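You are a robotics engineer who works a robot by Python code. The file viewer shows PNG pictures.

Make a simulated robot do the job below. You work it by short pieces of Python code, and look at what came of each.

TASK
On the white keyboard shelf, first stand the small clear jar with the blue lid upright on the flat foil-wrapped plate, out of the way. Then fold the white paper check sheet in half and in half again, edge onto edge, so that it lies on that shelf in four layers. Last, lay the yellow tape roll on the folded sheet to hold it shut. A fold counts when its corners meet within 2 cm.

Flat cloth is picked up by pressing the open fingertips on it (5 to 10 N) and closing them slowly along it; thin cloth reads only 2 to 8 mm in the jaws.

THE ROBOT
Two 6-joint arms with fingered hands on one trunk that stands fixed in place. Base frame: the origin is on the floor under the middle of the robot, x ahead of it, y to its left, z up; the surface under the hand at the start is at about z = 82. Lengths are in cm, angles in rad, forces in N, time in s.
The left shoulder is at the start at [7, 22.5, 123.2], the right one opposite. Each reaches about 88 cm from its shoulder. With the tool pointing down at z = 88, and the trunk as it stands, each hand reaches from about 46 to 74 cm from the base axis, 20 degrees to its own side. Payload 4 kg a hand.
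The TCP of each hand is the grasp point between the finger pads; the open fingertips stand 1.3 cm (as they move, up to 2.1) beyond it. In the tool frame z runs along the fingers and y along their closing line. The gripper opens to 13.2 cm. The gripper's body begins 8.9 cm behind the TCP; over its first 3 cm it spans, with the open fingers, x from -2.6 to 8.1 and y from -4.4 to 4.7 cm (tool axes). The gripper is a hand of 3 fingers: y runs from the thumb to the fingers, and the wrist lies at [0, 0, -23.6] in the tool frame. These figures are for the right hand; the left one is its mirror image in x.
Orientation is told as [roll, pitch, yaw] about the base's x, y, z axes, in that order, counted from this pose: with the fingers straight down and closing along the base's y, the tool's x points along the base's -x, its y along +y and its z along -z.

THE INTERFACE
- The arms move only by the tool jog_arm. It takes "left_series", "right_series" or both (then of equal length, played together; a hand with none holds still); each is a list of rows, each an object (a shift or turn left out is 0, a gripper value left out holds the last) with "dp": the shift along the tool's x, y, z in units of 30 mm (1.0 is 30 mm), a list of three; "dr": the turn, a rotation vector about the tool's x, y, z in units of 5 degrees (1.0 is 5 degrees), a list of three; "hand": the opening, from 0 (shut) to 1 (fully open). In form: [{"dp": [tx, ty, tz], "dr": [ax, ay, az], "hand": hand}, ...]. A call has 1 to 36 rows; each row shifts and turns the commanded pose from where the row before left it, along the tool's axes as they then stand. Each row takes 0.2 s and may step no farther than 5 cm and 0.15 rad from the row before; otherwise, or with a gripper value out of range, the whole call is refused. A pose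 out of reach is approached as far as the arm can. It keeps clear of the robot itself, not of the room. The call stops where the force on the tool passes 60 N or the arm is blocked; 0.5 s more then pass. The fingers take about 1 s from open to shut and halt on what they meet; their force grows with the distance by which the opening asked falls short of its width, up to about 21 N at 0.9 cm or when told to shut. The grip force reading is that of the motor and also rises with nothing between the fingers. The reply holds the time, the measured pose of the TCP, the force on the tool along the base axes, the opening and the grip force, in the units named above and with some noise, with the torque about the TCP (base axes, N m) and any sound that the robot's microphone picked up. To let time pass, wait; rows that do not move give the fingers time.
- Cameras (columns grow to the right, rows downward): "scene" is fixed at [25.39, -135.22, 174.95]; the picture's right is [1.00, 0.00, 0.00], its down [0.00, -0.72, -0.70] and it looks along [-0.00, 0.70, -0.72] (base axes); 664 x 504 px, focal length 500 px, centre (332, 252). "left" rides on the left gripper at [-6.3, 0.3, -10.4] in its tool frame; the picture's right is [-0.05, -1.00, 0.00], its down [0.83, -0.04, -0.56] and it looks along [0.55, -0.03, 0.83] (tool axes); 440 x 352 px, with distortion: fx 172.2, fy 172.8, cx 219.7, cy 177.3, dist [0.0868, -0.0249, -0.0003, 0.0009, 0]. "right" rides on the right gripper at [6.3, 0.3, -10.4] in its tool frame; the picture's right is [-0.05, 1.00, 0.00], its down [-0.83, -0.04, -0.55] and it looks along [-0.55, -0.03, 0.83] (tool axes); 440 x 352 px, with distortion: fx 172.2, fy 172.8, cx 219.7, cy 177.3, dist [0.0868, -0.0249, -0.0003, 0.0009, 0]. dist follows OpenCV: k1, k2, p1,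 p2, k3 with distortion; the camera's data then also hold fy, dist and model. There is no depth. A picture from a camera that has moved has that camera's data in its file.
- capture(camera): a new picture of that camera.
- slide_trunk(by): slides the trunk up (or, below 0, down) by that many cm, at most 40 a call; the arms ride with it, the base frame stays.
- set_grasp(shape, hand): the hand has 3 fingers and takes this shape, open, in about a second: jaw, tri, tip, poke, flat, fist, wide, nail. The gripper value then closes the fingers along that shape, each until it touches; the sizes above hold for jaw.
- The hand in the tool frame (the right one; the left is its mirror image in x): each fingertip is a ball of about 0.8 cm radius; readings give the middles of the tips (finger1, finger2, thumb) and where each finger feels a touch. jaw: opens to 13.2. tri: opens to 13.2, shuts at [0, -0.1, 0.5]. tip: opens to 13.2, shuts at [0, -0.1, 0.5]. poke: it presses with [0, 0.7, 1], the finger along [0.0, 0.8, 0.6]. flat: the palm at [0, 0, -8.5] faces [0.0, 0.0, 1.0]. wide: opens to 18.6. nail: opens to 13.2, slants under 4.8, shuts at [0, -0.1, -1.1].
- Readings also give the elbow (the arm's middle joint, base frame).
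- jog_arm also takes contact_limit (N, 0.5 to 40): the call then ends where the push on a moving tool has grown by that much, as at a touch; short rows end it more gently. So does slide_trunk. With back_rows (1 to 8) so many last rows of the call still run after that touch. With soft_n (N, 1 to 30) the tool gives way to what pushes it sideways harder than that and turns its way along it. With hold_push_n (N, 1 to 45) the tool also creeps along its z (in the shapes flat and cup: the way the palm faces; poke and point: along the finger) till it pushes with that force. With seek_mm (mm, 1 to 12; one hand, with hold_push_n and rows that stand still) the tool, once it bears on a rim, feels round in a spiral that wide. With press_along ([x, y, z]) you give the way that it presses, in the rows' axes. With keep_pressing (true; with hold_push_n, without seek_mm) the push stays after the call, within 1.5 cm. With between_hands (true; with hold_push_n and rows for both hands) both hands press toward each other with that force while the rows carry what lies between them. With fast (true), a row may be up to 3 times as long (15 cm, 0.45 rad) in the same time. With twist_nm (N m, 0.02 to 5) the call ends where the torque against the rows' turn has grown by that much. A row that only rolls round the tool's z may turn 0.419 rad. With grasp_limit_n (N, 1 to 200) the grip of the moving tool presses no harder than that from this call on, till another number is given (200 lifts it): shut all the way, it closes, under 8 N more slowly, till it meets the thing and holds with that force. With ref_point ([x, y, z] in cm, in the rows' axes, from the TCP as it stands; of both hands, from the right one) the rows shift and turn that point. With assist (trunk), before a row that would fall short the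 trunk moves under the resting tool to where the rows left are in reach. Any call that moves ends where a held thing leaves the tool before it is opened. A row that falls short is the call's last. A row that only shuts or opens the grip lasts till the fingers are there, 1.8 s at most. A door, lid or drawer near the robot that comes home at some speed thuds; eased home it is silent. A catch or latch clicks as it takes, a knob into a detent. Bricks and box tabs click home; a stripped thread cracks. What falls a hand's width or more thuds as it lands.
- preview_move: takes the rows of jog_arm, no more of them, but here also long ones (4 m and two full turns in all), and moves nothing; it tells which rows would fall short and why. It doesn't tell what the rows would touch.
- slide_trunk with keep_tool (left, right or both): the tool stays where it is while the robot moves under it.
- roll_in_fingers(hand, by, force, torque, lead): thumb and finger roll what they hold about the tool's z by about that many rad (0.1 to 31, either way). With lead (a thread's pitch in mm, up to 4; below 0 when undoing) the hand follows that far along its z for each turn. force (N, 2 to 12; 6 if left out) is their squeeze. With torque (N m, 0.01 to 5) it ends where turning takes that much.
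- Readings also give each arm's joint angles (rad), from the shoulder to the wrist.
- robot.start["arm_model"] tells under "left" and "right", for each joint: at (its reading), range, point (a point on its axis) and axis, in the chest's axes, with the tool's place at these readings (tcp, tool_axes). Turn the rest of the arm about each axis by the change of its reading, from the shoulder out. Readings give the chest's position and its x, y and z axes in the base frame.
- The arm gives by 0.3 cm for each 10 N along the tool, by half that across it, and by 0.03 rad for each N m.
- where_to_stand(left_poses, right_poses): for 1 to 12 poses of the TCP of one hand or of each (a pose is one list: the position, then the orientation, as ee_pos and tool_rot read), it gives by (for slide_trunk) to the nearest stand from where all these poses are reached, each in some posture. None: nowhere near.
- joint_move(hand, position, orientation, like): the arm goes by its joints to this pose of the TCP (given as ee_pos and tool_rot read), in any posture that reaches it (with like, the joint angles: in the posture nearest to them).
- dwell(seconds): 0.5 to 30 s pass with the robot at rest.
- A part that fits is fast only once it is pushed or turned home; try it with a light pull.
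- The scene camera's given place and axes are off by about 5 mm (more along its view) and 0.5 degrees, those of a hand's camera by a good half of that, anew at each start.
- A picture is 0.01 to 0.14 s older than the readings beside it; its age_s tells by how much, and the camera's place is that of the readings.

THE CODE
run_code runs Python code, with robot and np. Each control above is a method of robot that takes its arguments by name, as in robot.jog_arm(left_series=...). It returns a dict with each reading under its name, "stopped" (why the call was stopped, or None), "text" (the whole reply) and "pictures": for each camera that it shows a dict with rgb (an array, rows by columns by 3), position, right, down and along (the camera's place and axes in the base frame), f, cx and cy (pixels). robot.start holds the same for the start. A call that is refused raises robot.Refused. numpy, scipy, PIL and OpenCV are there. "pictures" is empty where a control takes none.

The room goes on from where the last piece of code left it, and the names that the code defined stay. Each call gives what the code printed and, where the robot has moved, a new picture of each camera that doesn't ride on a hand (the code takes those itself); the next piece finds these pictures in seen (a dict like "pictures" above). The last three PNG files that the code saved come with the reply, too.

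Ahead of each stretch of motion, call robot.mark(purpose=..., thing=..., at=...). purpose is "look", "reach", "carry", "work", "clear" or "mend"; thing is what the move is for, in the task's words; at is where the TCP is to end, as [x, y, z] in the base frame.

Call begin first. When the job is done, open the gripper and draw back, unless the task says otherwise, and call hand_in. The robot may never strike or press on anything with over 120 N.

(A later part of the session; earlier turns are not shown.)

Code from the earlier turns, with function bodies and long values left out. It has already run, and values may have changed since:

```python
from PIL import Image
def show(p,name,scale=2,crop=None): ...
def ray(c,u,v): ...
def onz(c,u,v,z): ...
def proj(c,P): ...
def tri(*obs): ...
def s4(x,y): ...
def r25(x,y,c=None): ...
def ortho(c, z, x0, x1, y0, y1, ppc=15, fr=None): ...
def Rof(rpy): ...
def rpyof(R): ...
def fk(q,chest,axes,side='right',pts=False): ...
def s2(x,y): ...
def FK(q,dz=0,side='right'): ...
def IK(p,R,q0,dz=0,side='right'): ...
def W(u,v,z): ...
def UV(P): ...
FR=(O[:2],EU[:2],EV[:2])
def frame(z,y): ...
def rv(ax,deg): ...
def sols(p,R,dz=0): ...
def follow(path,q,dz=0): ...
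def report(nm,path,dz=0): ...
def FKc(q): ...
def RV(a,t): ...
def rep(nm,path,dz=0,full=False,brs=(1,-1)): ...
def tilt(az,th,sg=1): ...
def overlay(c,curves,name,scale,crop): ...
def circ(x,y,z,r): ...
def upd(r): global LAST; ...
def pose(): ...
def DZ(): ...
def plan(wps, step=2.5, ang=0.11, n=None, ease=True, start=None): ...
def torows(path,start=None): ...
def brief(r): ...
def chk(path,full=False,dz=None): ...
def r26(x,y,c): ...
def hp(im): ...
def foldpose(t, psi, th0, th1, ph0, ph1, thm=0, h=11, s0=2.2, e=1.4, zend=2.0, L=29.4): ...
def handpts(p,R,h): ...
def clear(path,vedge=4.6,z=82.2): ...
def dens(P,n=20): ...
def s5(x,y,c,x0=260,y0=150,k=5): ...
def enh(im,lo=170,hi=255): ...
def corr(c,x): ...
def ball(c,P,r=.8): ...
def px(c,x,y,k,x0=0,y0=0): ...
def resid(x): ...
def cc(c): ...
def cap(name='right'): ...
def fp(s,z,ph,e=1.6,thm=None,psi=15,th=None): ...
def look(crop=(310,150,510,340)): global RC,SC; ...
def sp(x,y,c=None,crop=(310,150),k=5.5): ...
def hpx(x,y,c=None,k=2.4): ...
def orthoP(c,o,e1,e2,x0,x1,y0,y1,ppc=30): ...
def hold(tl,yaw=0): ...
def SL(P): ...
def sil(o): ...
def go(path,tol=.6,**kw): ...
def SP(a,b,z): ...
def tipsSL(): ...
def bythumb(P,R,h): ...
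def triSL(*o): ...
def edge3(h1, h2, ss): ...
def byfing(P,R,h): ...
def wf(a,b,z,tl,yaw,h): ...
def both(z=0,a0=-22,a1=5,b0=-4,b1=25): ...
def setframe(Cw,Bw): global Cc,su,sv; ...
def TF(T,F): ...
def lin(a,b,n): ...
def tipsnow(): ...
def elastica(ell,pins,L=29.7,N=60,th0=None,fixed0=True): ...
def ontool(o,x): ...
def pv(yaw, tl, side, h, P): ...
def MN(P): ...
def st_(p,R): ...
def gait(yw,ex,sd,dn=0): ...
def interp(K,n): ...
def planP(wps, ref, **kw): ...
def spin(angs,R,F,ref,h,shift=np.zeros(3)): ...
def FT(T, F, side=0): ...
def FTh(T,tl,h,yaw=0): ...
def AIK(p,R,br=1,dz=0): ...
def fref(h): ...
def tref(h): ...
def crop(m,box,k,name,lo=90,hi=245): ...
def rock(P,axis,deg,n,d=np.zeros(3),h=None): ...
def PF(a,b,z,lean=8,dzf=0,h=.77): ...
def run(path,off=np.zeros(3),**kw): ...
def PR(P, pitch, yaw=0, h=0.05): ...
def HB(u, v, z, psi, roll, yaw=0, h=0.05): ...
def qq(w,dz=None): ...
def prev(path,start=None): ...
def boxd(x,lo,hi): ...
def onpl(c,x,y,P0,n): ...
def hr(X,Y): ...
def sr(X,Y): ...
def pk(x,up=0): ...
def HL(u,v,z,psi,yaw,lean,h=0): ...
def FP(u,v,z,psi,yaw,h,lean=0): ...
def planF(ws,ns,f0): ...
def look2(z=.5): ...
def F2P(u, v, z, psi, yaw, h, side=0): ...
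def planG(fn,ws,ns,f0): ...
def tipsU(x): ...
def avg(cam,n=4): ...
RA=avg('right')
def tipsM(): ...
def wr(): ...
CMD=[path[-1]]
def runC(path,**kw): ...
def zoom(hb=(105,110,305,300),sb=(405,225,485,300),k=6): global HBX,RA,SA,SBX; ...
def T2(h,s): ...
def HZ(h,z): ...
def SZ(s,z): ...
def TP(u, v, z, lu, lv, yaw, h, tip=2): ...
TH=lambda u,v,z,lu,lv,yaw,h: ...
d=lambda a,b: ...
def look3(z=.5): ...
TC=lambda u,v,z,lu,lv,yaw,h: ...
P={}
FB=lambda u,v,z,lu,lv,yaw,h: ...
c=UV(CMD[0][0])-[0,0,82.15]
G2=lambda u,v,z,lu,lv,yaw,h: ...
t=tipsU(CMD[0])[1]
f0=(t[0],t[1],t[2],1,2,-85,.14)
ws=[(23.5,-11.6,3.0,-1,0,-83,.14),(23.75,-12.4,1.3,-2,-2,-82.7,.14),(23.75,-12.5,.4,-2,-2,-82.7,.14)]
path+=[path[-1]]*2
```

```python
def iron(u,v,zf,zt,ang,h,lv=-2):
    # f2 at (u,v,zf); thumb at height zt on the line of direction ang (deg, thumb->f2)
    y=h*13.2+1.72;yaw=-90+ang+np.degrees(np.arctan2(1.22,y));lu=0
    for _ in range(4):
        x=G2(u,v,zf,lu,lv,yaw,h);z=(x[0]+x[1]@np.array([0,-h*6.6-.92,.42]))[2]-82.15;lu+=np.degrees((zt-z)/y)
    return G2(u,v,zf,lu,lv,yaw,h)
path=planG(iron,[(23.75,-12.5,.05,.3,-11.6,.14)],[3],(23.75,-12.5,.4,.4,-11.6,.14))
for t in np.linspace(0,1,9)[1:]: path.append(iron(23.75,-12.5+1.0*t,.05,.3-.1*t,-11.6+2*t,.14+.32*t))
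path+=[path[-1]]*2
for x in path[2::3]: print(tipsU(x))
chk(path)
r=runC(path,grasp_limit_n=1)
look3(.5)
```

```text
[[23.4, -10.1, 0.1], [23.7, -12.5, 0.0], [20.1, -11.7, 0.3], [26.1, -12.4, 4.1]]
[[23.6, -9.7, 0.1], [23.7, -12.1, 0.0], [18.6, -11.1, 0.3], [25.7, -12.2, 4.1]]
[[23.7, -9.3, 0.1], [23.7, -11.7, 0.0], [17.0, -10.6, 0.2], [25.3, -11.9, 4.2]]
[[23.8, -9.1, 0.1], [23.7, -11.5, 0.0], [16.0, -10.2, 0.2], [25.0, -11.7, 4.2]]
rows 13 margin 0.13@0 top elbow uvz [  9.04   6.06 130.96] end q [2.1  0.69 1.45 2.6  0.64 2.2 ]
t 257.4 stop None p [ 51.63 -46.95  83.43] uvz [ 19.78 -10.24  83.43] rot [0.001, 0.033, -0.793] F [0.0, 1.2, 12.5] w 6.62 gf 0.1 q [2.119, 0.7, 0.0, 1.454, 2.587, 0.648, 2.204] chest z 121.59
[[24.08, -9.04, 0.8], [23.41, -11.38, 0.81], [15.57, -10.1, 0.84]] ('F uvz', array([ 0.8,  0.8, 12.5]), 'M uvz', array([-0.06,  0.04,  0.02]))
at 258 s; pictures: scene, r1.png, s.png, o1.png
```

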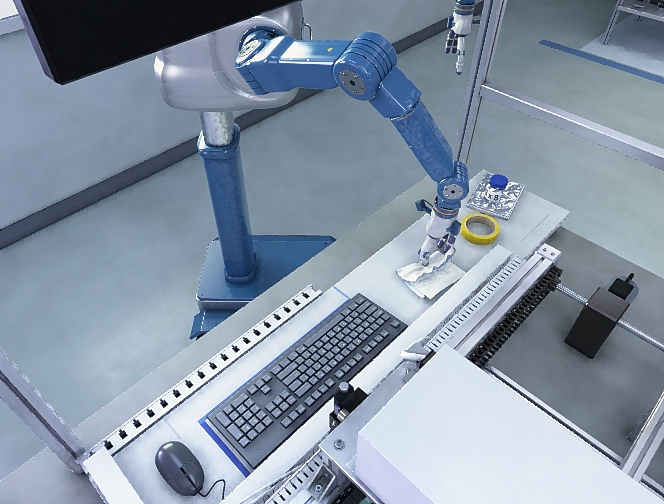

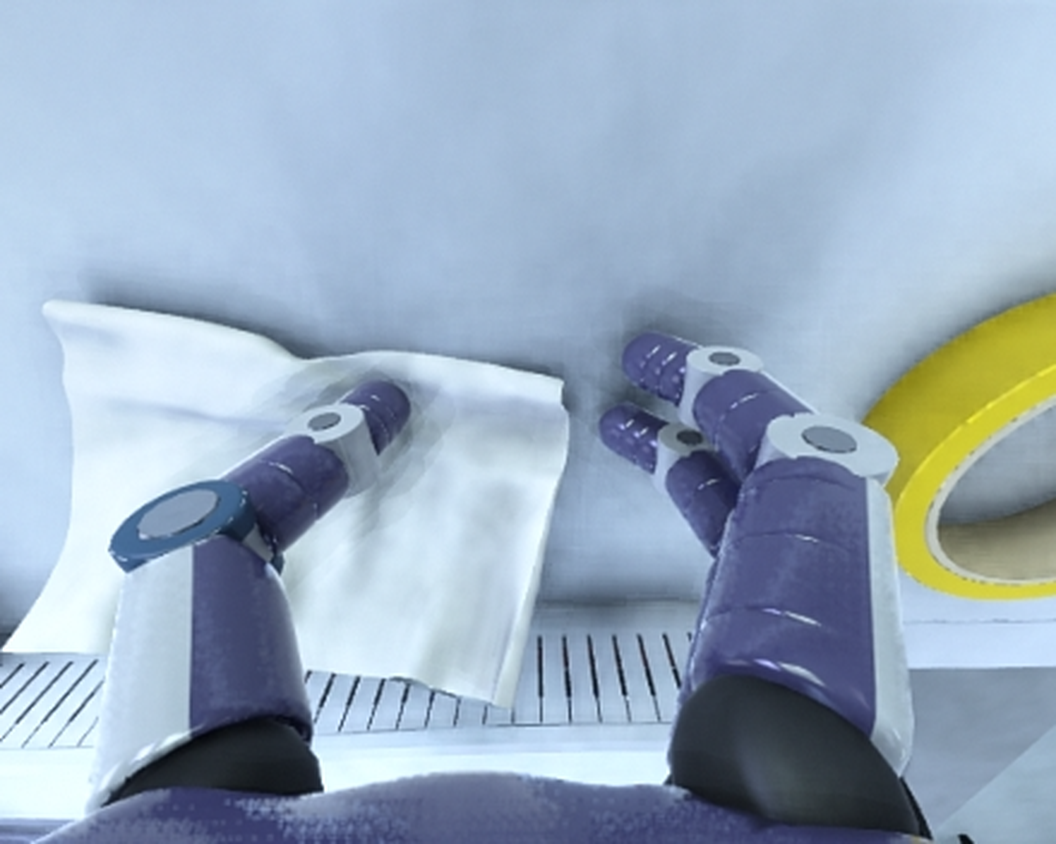

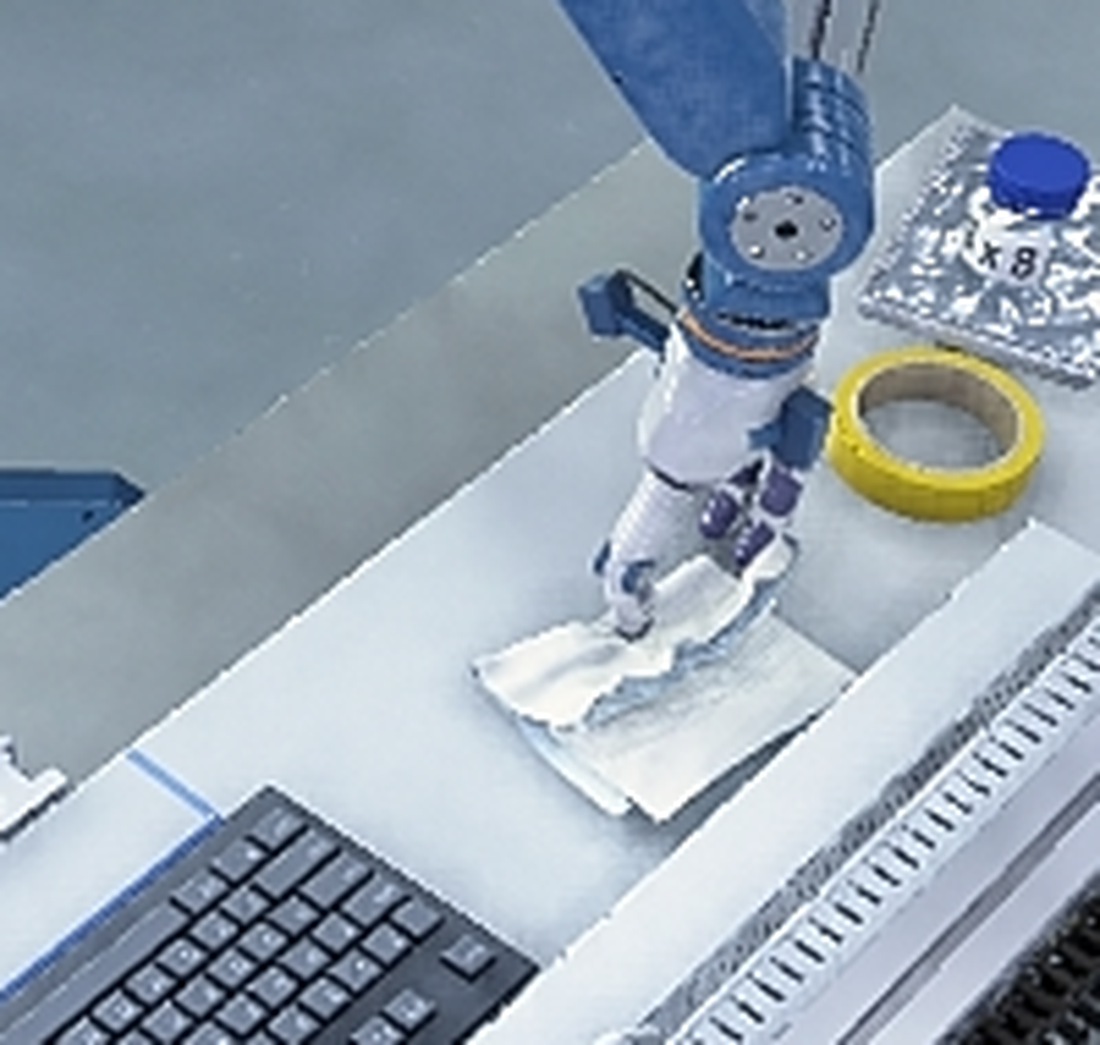

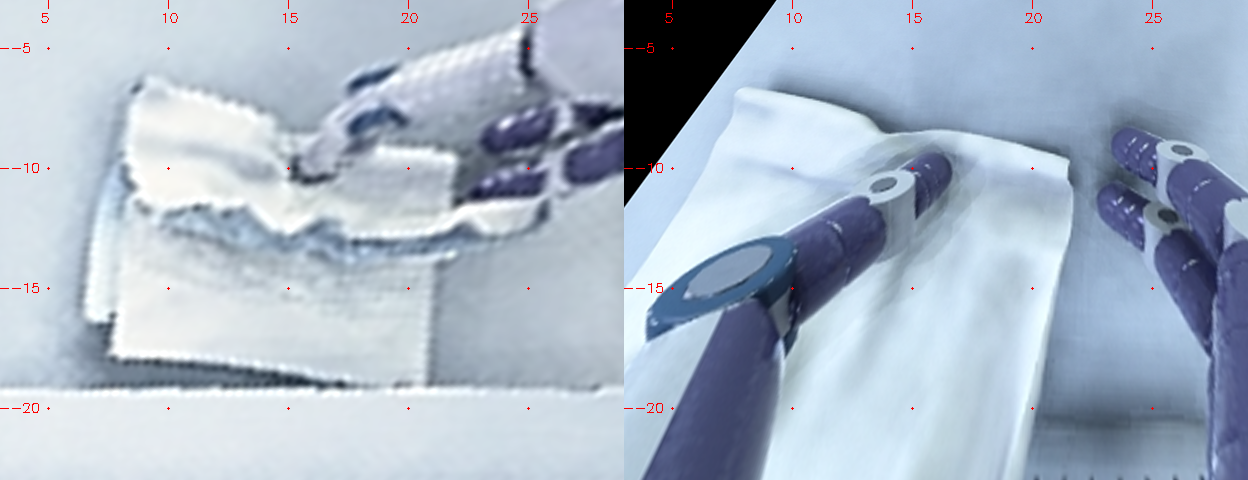

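```python
for u in (18,20.5,23):
  for lu,lv,yaw in [(10,-3,0),(20,-3,0),(20,-8,0),(25,-5,10),(15,0,20),(30,-10,0)]:
    o=[]
    for v,h in ((-18.3,.12),(-18.3,.8)):
        x=TH(u,v,.8,lu,lv,yaw,h);q,m,e=AIK(x[0],x[1],1,DZ());o.append((round(float(m),2),round(float(e[2])),tipsU(x)[1]))
    print(u,lu,lv,yaw,o)
zoom(hb=(0,110,260,310),sb=(390,238,470,308),k=4)
```

```text
18 10 -3 0 [(0.12, 126, [19.2, -15.0, 0.7]), (0.29, 130, [19.2, -6.0, 1.1])]
18 20 -3 0 [(0.19, 124, [19.1, -15.0, 0.5]), (0.33, 128, [19.2, -6.0, 0.9])]
18 20 -8 0 [(0.08, 122, [19.2, -15.0, 0.7]), (0.21, 127, [19.4, -6.1, 2.0])]
18 25 -5 10 [(0.18, 122, [18.6, -14.8, 0.7]), (0.32, 127, [17.3, -6.0, 2.1])]
18 15 0 20 [(0.25, 127, [18.0, -14.8, 0.7]), (0.46, 130, [15.0, -6.3, 1.5])]
18 30 -10 0 [(-0.02, 113, [19.2, -15.0, 0.7]), (0.21, 123, [19.6, -6.1, 2.1])]
20.5 10 -3 0 [(0.07, 126, [21.7, -15.0, 0.7]), (0.22, 130, [21.7, -6.0, 1.1])]
20.5 20 -3 0 [(0.14, 123, [21.6, -15.0, 0.5]), (0.26, 128, [21.7, -6.0, 0.9])]
20.5 20 -8 0 [(0.03, 120, [21.7, -15.0, 0.7]), (0.15, 126, [21.9, -6.1, 2.0])]
20.5 25 -5 10 [(0.13, 120, [21.1, -14.8, 0.7]), (0.26, 127, [19.8, -6.0, 2.1])]
20.5 15 0 20 [(0.19, 126, [20.5, -14.8, 0.7]), (0.38, 130, [17.5, -6.3, 1.5])]
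20.5 30 -10 0 [(-0.11, 113, [21.7, -15.0, 0.7]), (0.16, 122, [22.1, -6.1, 2.1])]
23 10 -3 0 [(0.02, 125, [24.2, -15.0, 0.7]), (0.15, 129, [24.2, -6.0, 1.1])]
23 20 -3 0 [(0.09, 122, [24.1, -15.0, 0.5]), (0.2, 127, [24.2, -6.0, 0.9])]
23 20 -8 0 [(-0.02, 117, [24.2, -15.0, 0.7]), (0.1, 125, [24.4, -6.1, 2.0])]
23 25 -5 10 [(0.08, 118, [23.6, -14.8, 0.7]), (0.2, 125, [22.3, -6.0, 2.1])]
23 15 0 20 [(0.14, 125, [23.0, -14.8, 0.7]), (0.3, 130, [20.0, -6.3, 1.5])]
23 30 -10 0 [(-0.21, 113, [24.2, -15.0, 0.7]), (0.12, 120, [24.6, -6.1, 2.1])]
at 258 s; pictures: c1.png, c2.png
```

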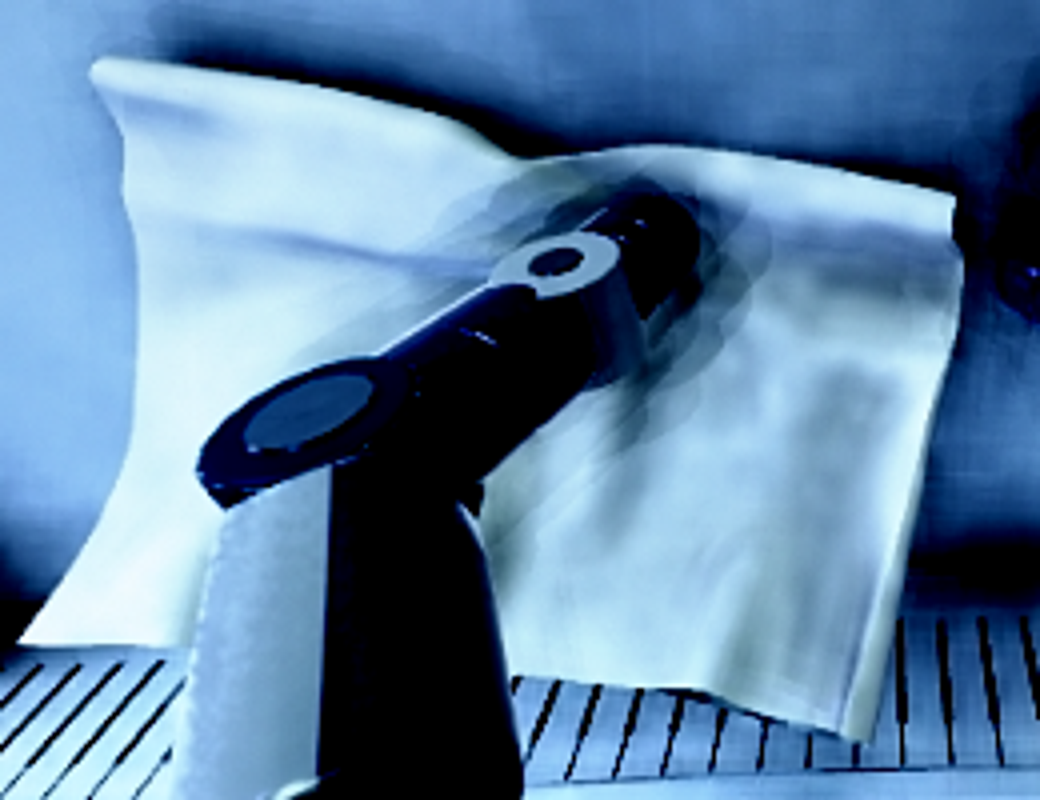

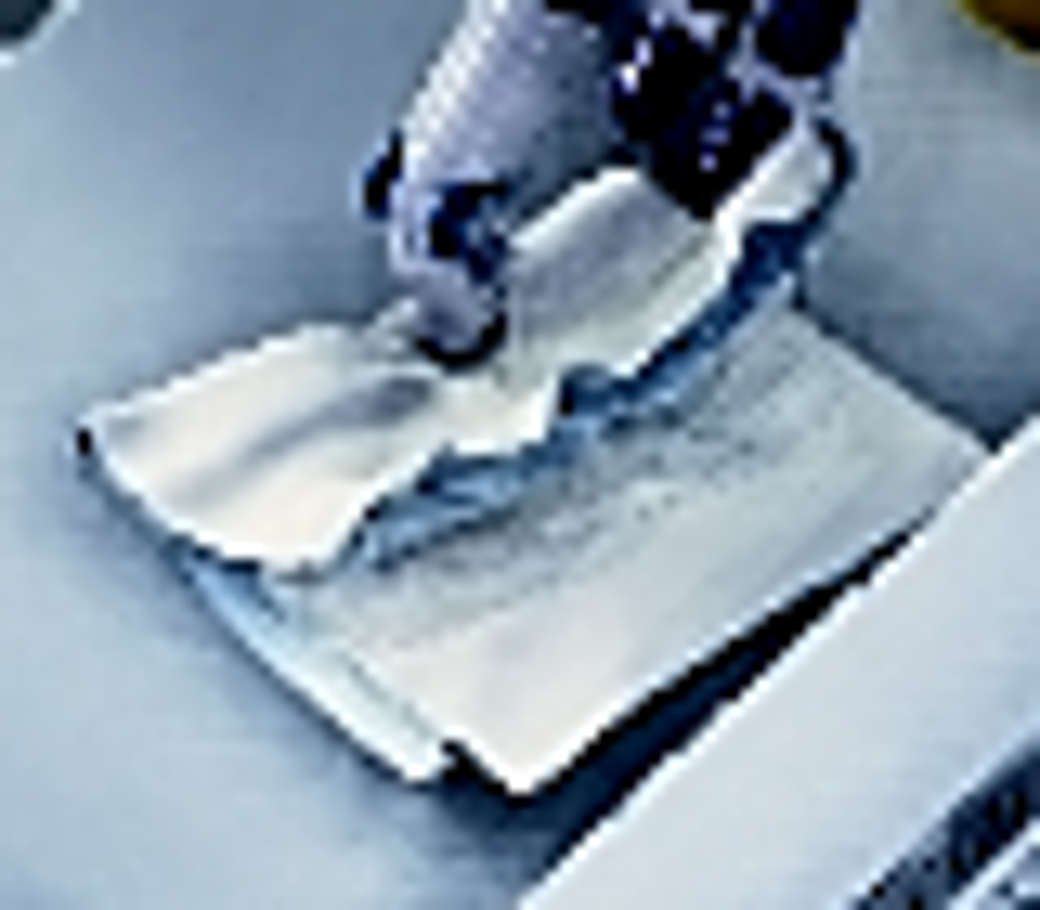

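```python
def THh(u,v,z,tilt,side,yaw,h):
    # by the thumb; tilt>0 lifts the fingers (hand frame), side>0 lifts finger1 against finger2
    a=np.radians(yaw);d=np.array([-np.sin(a),np.cos(a)]);e=np.array([np.cos(a),np.sin(a)])
    l=-tilt*d+side*e
    return TH(u,v,z,l[0],l[1],yaw,h)
t=tipsU(CMD[0]);print(t)
f0=(t[2][0],t[2][1],t[2][2],-.3,2,-90.6,.46)
print(tipsU(THh(*f0)))
ws=[(15.9,-9.8,.55,12,2,-92,.46),(15.9,-9.3,.55,18,2,-92,.2),(15.9,-9.0,.5,10,2,-92,.2),(15.9,-8.8,.4,1.5,2,-92,.2),(15.0,-7.8,.4,1.5,2,-62,.2),(13.4,-8.3,.4,1.5,2,-25,.2),(12.3,-11.4,.4,1.5,2,5,.2)]
path=planG(THh,ws,[3,5,2,3,6,6,7],f0);path+=[path[-1]]*2
for x in path[1::3]: print(tipsU(x))
chk(path);prev(path,CMD[0][:2])
```

```text
[[23.8, -9.1, 0.1], [23.7, -11.5, 0.0], [16.0, -10.2, 0.2], [25.0, -11.7, 4.2]]
[[23.8, -9.1, 0.1], [23.8, -11.5, 0.0], [16.0, -10.2, 0.2], [25.1, -11.7, 4.1]]
[[23.7, -9.0, 1.7], [23.6, -11.4, 1.6], [15.9, -9.9, 0.5], [24.2, -11.6, 5.9]]
[[22.3, -8.6, 2.3], [22.2, -11.1, 2.2], [15.9, -9.6, 0.5], [22.6, -11.2, 6.6]]
[[20.1, -8.2, 1.8], [20.0, -10.7, 1.8], [15.9, -9.3, 0.5], [20.7, -10.9, 6.3]]
[[20.3, -7.9, 0.9], [20.2, -10.3, 0.8], [15.9, -8.9, 0.5], [21.8, -10.5, 5.1]]
[[20.2, -7.5, 0.5], [20.2, -9.9, 0.4], [15.9, -8.7, 0.4], [22.1, -10.1, 4.5]]
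[[19.3, -5.7, 0.5], [19.9, -8.0, 0.4], [15.4, -8.0, 0.4], [21.8, -7.7, 4.5]]
[[17.7, -4.4, 0.5], [19.1, -6.4, 0.4], [14.8, -7.8, 0.4], [20.8, -5.4, 4.5]]
[[15.5, -3.8, 0.5], [17.5, -5.3, 0.4], [13.9, -8.0, 0.4], [18.8, -3.8, 4.5]]
[[13.5, -4.0, 0.5], [15.8, -4.8, 0.4], [13.2, -8.5, 0.4], [16.6, -3.0, 4.5]]
[[11.9, -5.2, 0.5], [14.4, -5.5, 0.4], [12.7, -9.7, 0.4], [14.7, -3.5, 4.5]]
[[10.7, -7.2, 0.5], [13.1, -6.9, 0.4], [12.3, -11.4, 0.4], [13.1, -5.0, 4.5]]
rows 34 margin 0.23@2 top elbow uvz [  3.49   6.5  131.83] end q [2.26 0.97 1.58 2.15 0.71 0.72]
every row is in reach
at 258 s; pictures: scene
```

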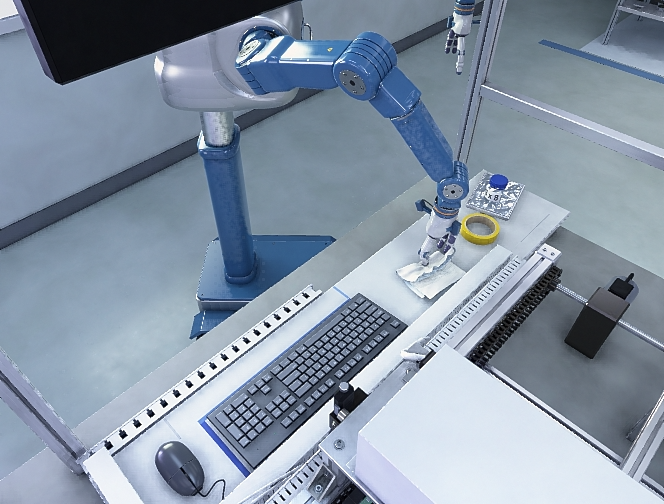

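```python
robot.mark(purpose='mend',thing='white paper check sheet',at=path[-1][0].round(1).tolist())
r=runC(path,grasp_limit_n=2)
def look4(z=.5):
    look();Image.fromarray(np.hstack([ortho(c,82.15+z,4,30,-23,0,24,FR) for c in (SC,RC)])).save('o1.png')
look4()
```

```text
t 264.7 stop None p [ 45.37 -51.64  83.45] uvz [12.04 -9.13 83.45] rot [0.024, 0.034, 0.88] F [-0.5, 2.3, 9.4] w 2.79 gf 2.1 q [2.283, 0.984, 0.0, 1.585, 2.131, 0.728, 0.719] chest z 121.58
[[10.68, -7.26, 0.96], [12.95, -6.81, 0.84], [12.24, -11.2, 0.96]] ('F uvz', array([1.3, 2. , 9.4]), 'M uvz', array([ 0.08, -0.11,  0.05]))
at 265 s; pictures: scene, r1.png, s.png, o1.png
```

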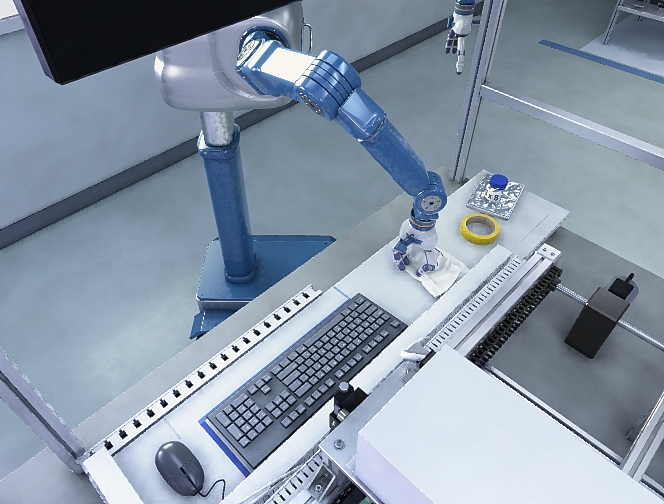

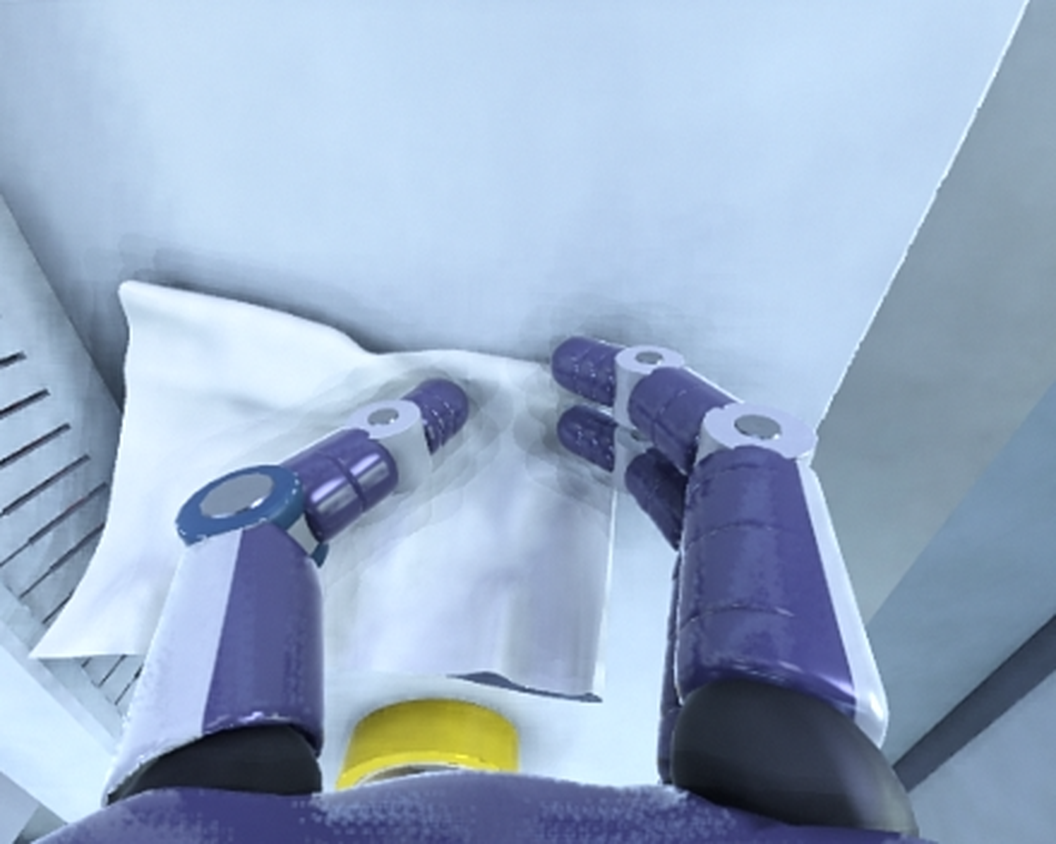

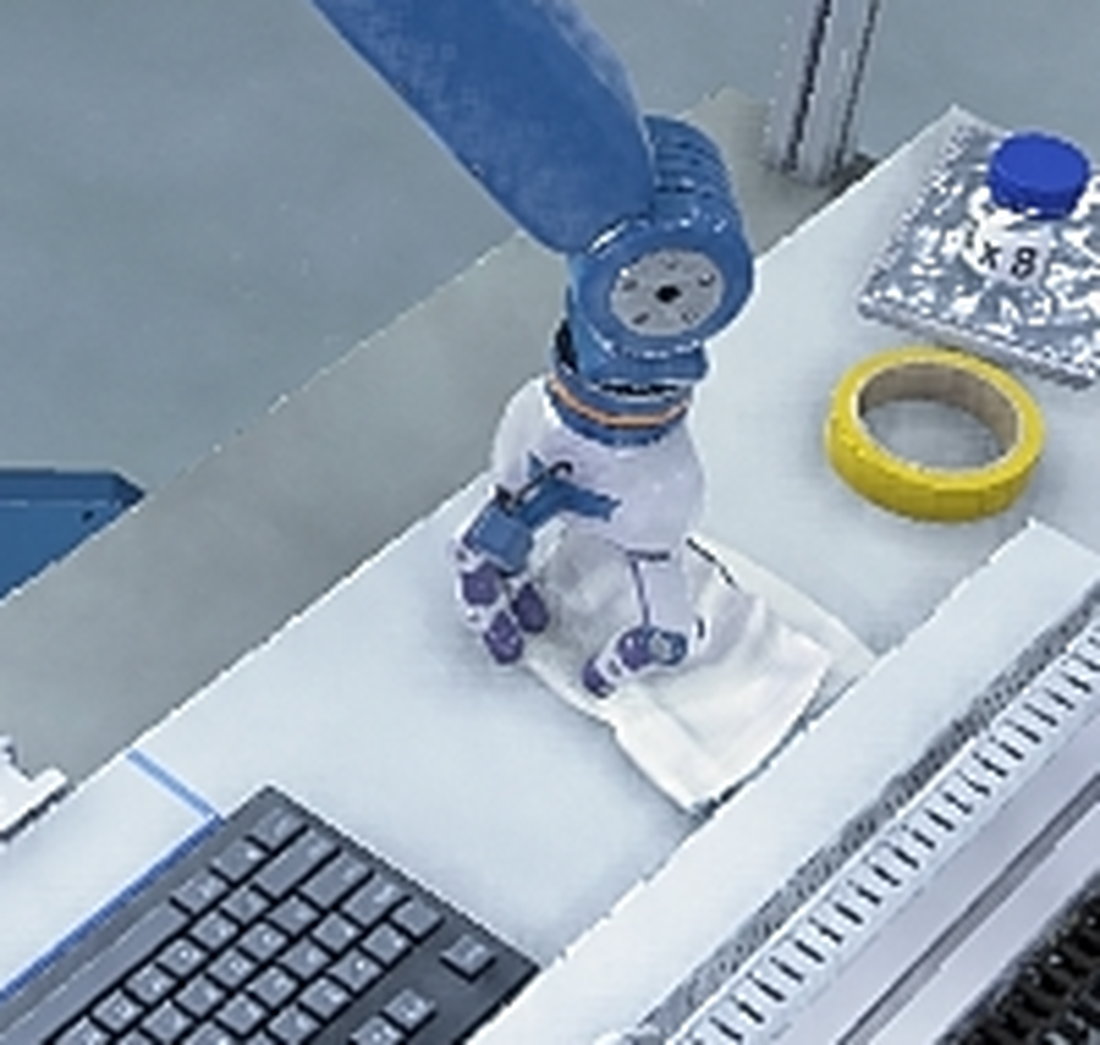

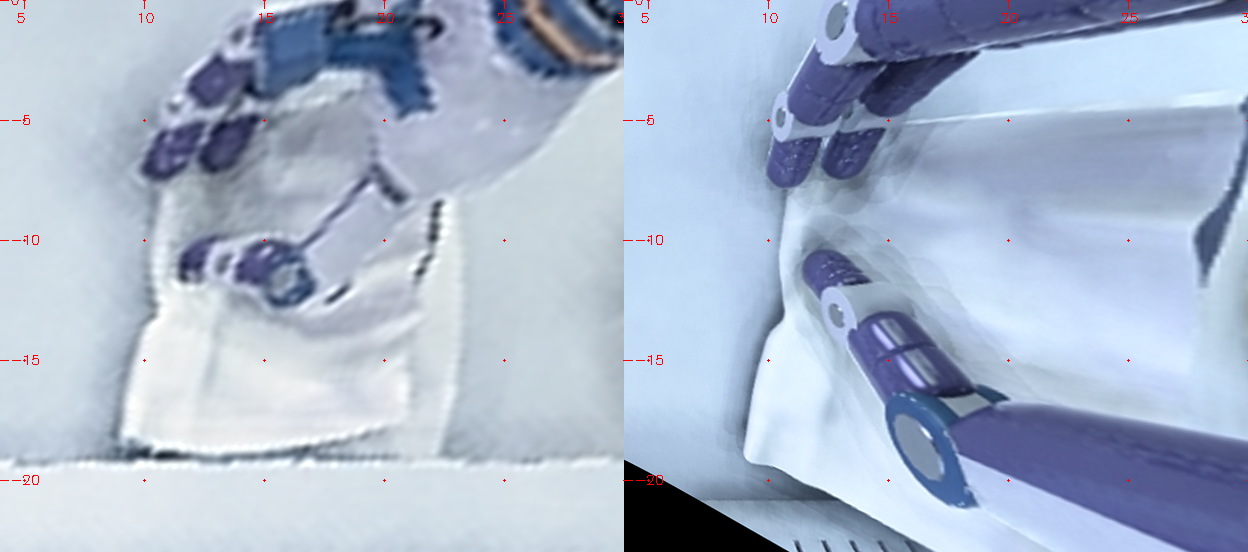

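```python
t=tipsU(CMD[0])[2]
f0=(t[0],t[1],t[2],2.1,-1.3,5,.2)
print(tipsU(TH(*f0)),tipsU(CMD[0]))
ws=[(12.0,-11.4,2.2,2,-1,5,.2),(12.2,-11.8,6.0,5,-1,6,.24),(16,-13.5,9.2,12,-3,8,.3),(21.5,-15.5,8.2,18,-4,10,.3)]
path=planG(TH,ws,[2,3,4,5],f0);path+=[path[-1]]
for x in path[1::3]: print(tipsU(x))
chk(path)
robot.mark(purpose='reach',thing='white paper check sheet',at=path[-1][0].round(1).tolist())
r=runC(path,grasp_limit_n=2)
look4(.3)
```

```text
[[10.7, -7.2, 0.5], [13.1, -6.9, 0.4], [12.3, -11.4, 0.4], [13.1, -5.0, 4.5]] [[10.7, -7.2, 0.5], [13.1, -6.9, 0.4], [12.3, -11.4, 0.4], [13.1, -5.0, 4.5]]
[[10.4, -7.2, 2.2], [12.8, -6.9, 2.1], [12.0, -11.4, 2.2], [12.8, -5.0, 6.3]]
[[10.5, -7.1, 6.1], [12.9, -6.8, 5.9], [12.2, -11.8, 6.0], [13.1, -5.0, 10.1]]
[[13.0, -7.7, 9.4], [15.3, -7.3, 9.0], [14.9, -13.0, 8.9], [15.9, -5.8, 13.1]]
[[16.1, -8.9, 9.9], [18.4, -8.5, 9.3], [18.1, -14.3, 9.1], [19.2, -7.0, 13.5]]
[[19.4, -10.1, 9.1], [21.7, -9.7, 8.4], [21.5, -15.5, 8.2], [22.7, -8.3, 12.6]]
rows 15 margin 0.28@13 top elbow uvz [  6.07   7.8  135.51] end q [2.09 0.48 1.21 2.58 1.08 0.54]
t 268.1 stop None p [ 54.48 -47.88  90.87] uvz [ 21.14 -12.91  90.87] rot [0.136, 0.298, 0.982] F [1.5, -0.5, -0.4] w 3.89 gf 0.2 q [2.084, 0.478, 0.0, 1.196, 2.59, 1.093, 0.525] chest z 121.55
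[[19.45, -10.43, 8.99], [21.66, -9.85, 8.23], [21.45, -15.7, 7.93]] ('F uvz', array([ 0.7, -1.4, -0.4]), 'M uvz', array([ 0.01,  0.01, -0.03]))
at 268 s; pictures: scene, r1.png, s.png, o1.png
```

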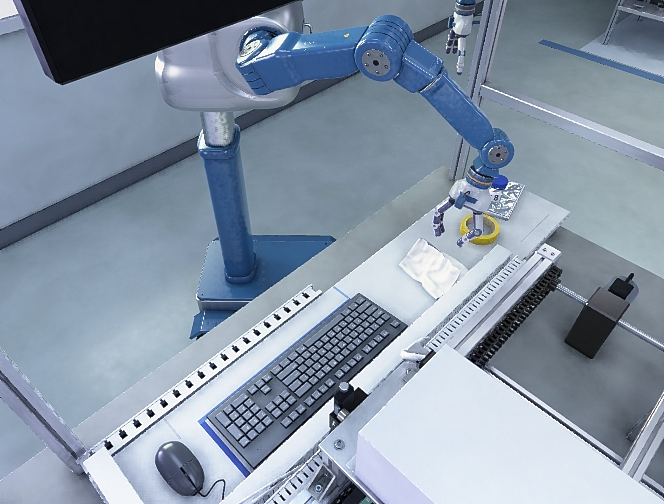

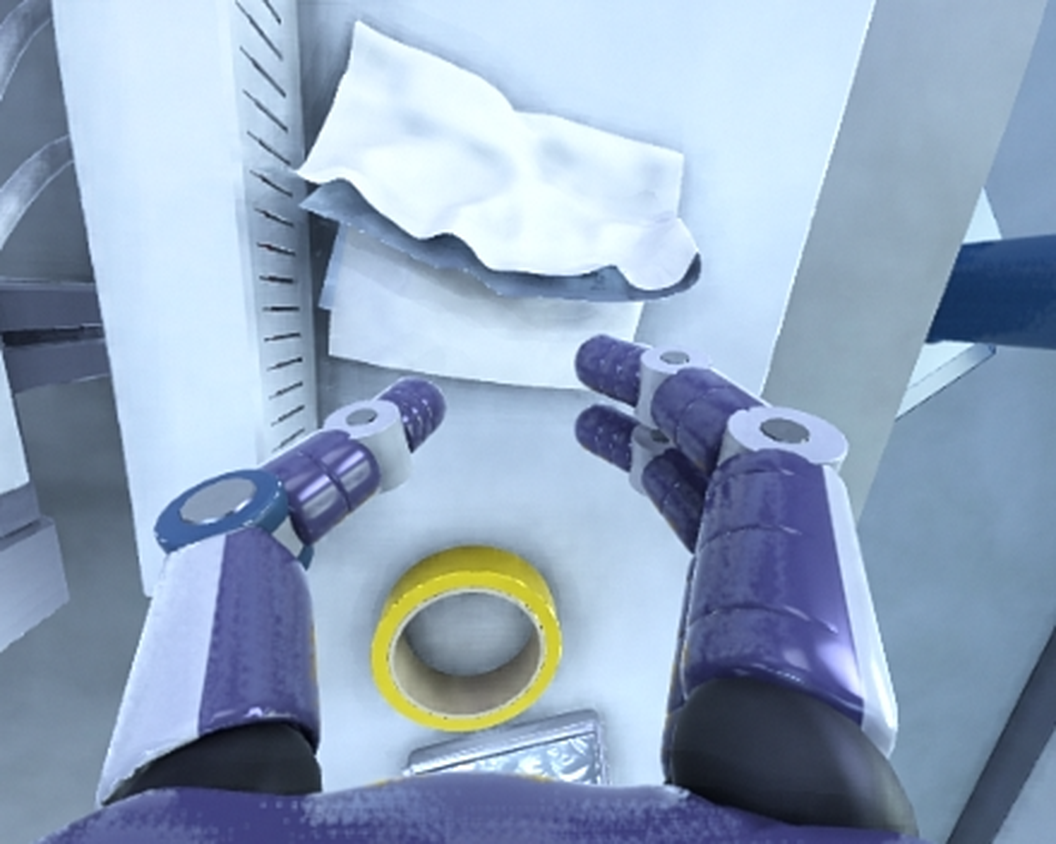

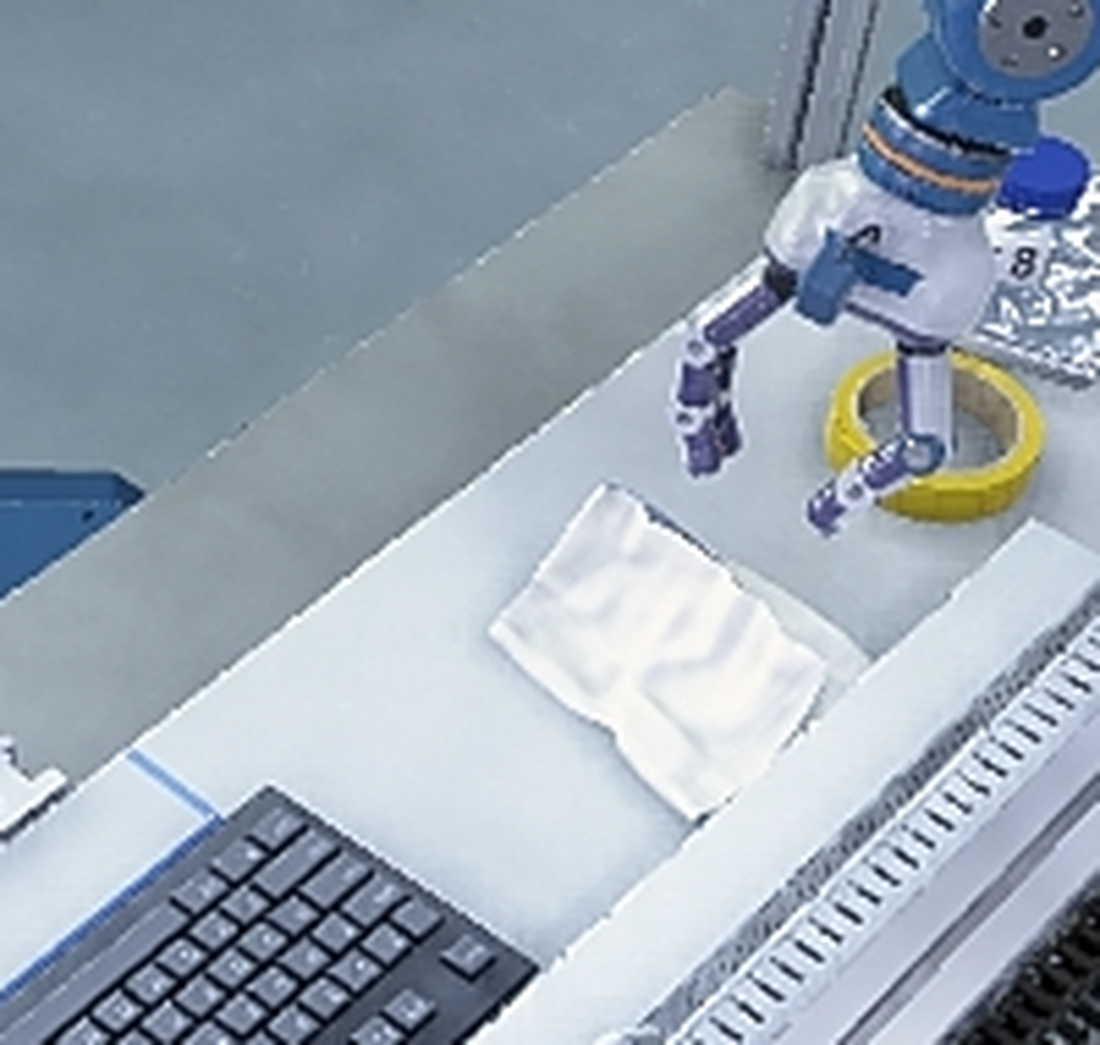

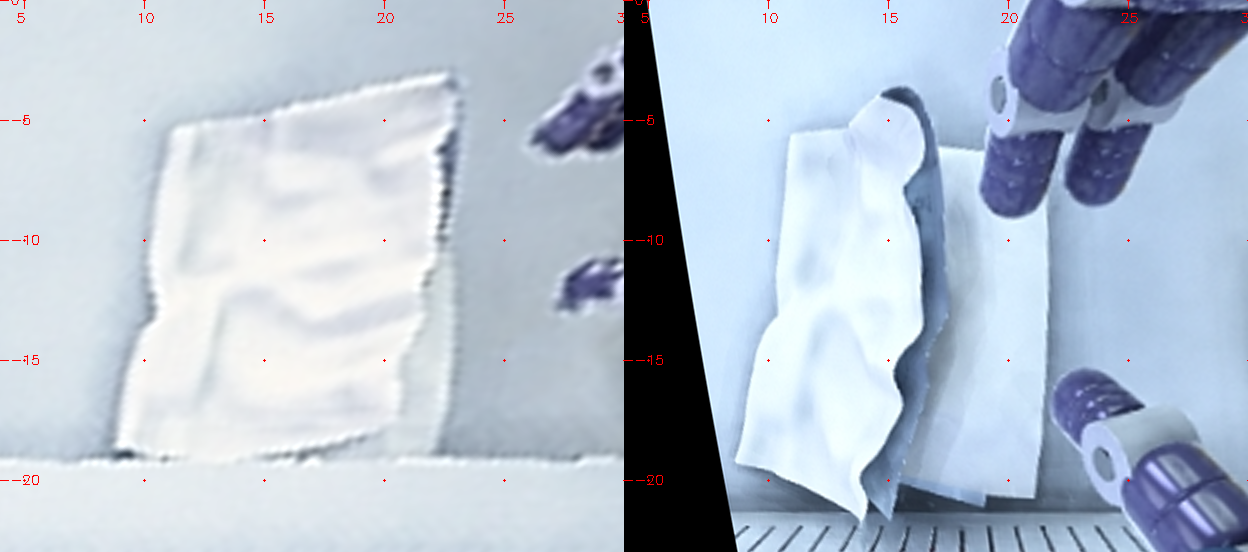

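```python
zoom(hb=(105,0,305,175),sb=(392,230,475,305),k=6)
crop(RA['m'],(105,0,305,175),6,'c1.png',60,255)
crop(RA['m'],(112,55,192,165),10,'c3.png',90,255)
```

```text
at 268 s; pictures: c2.png, c1.png, c3.png
```

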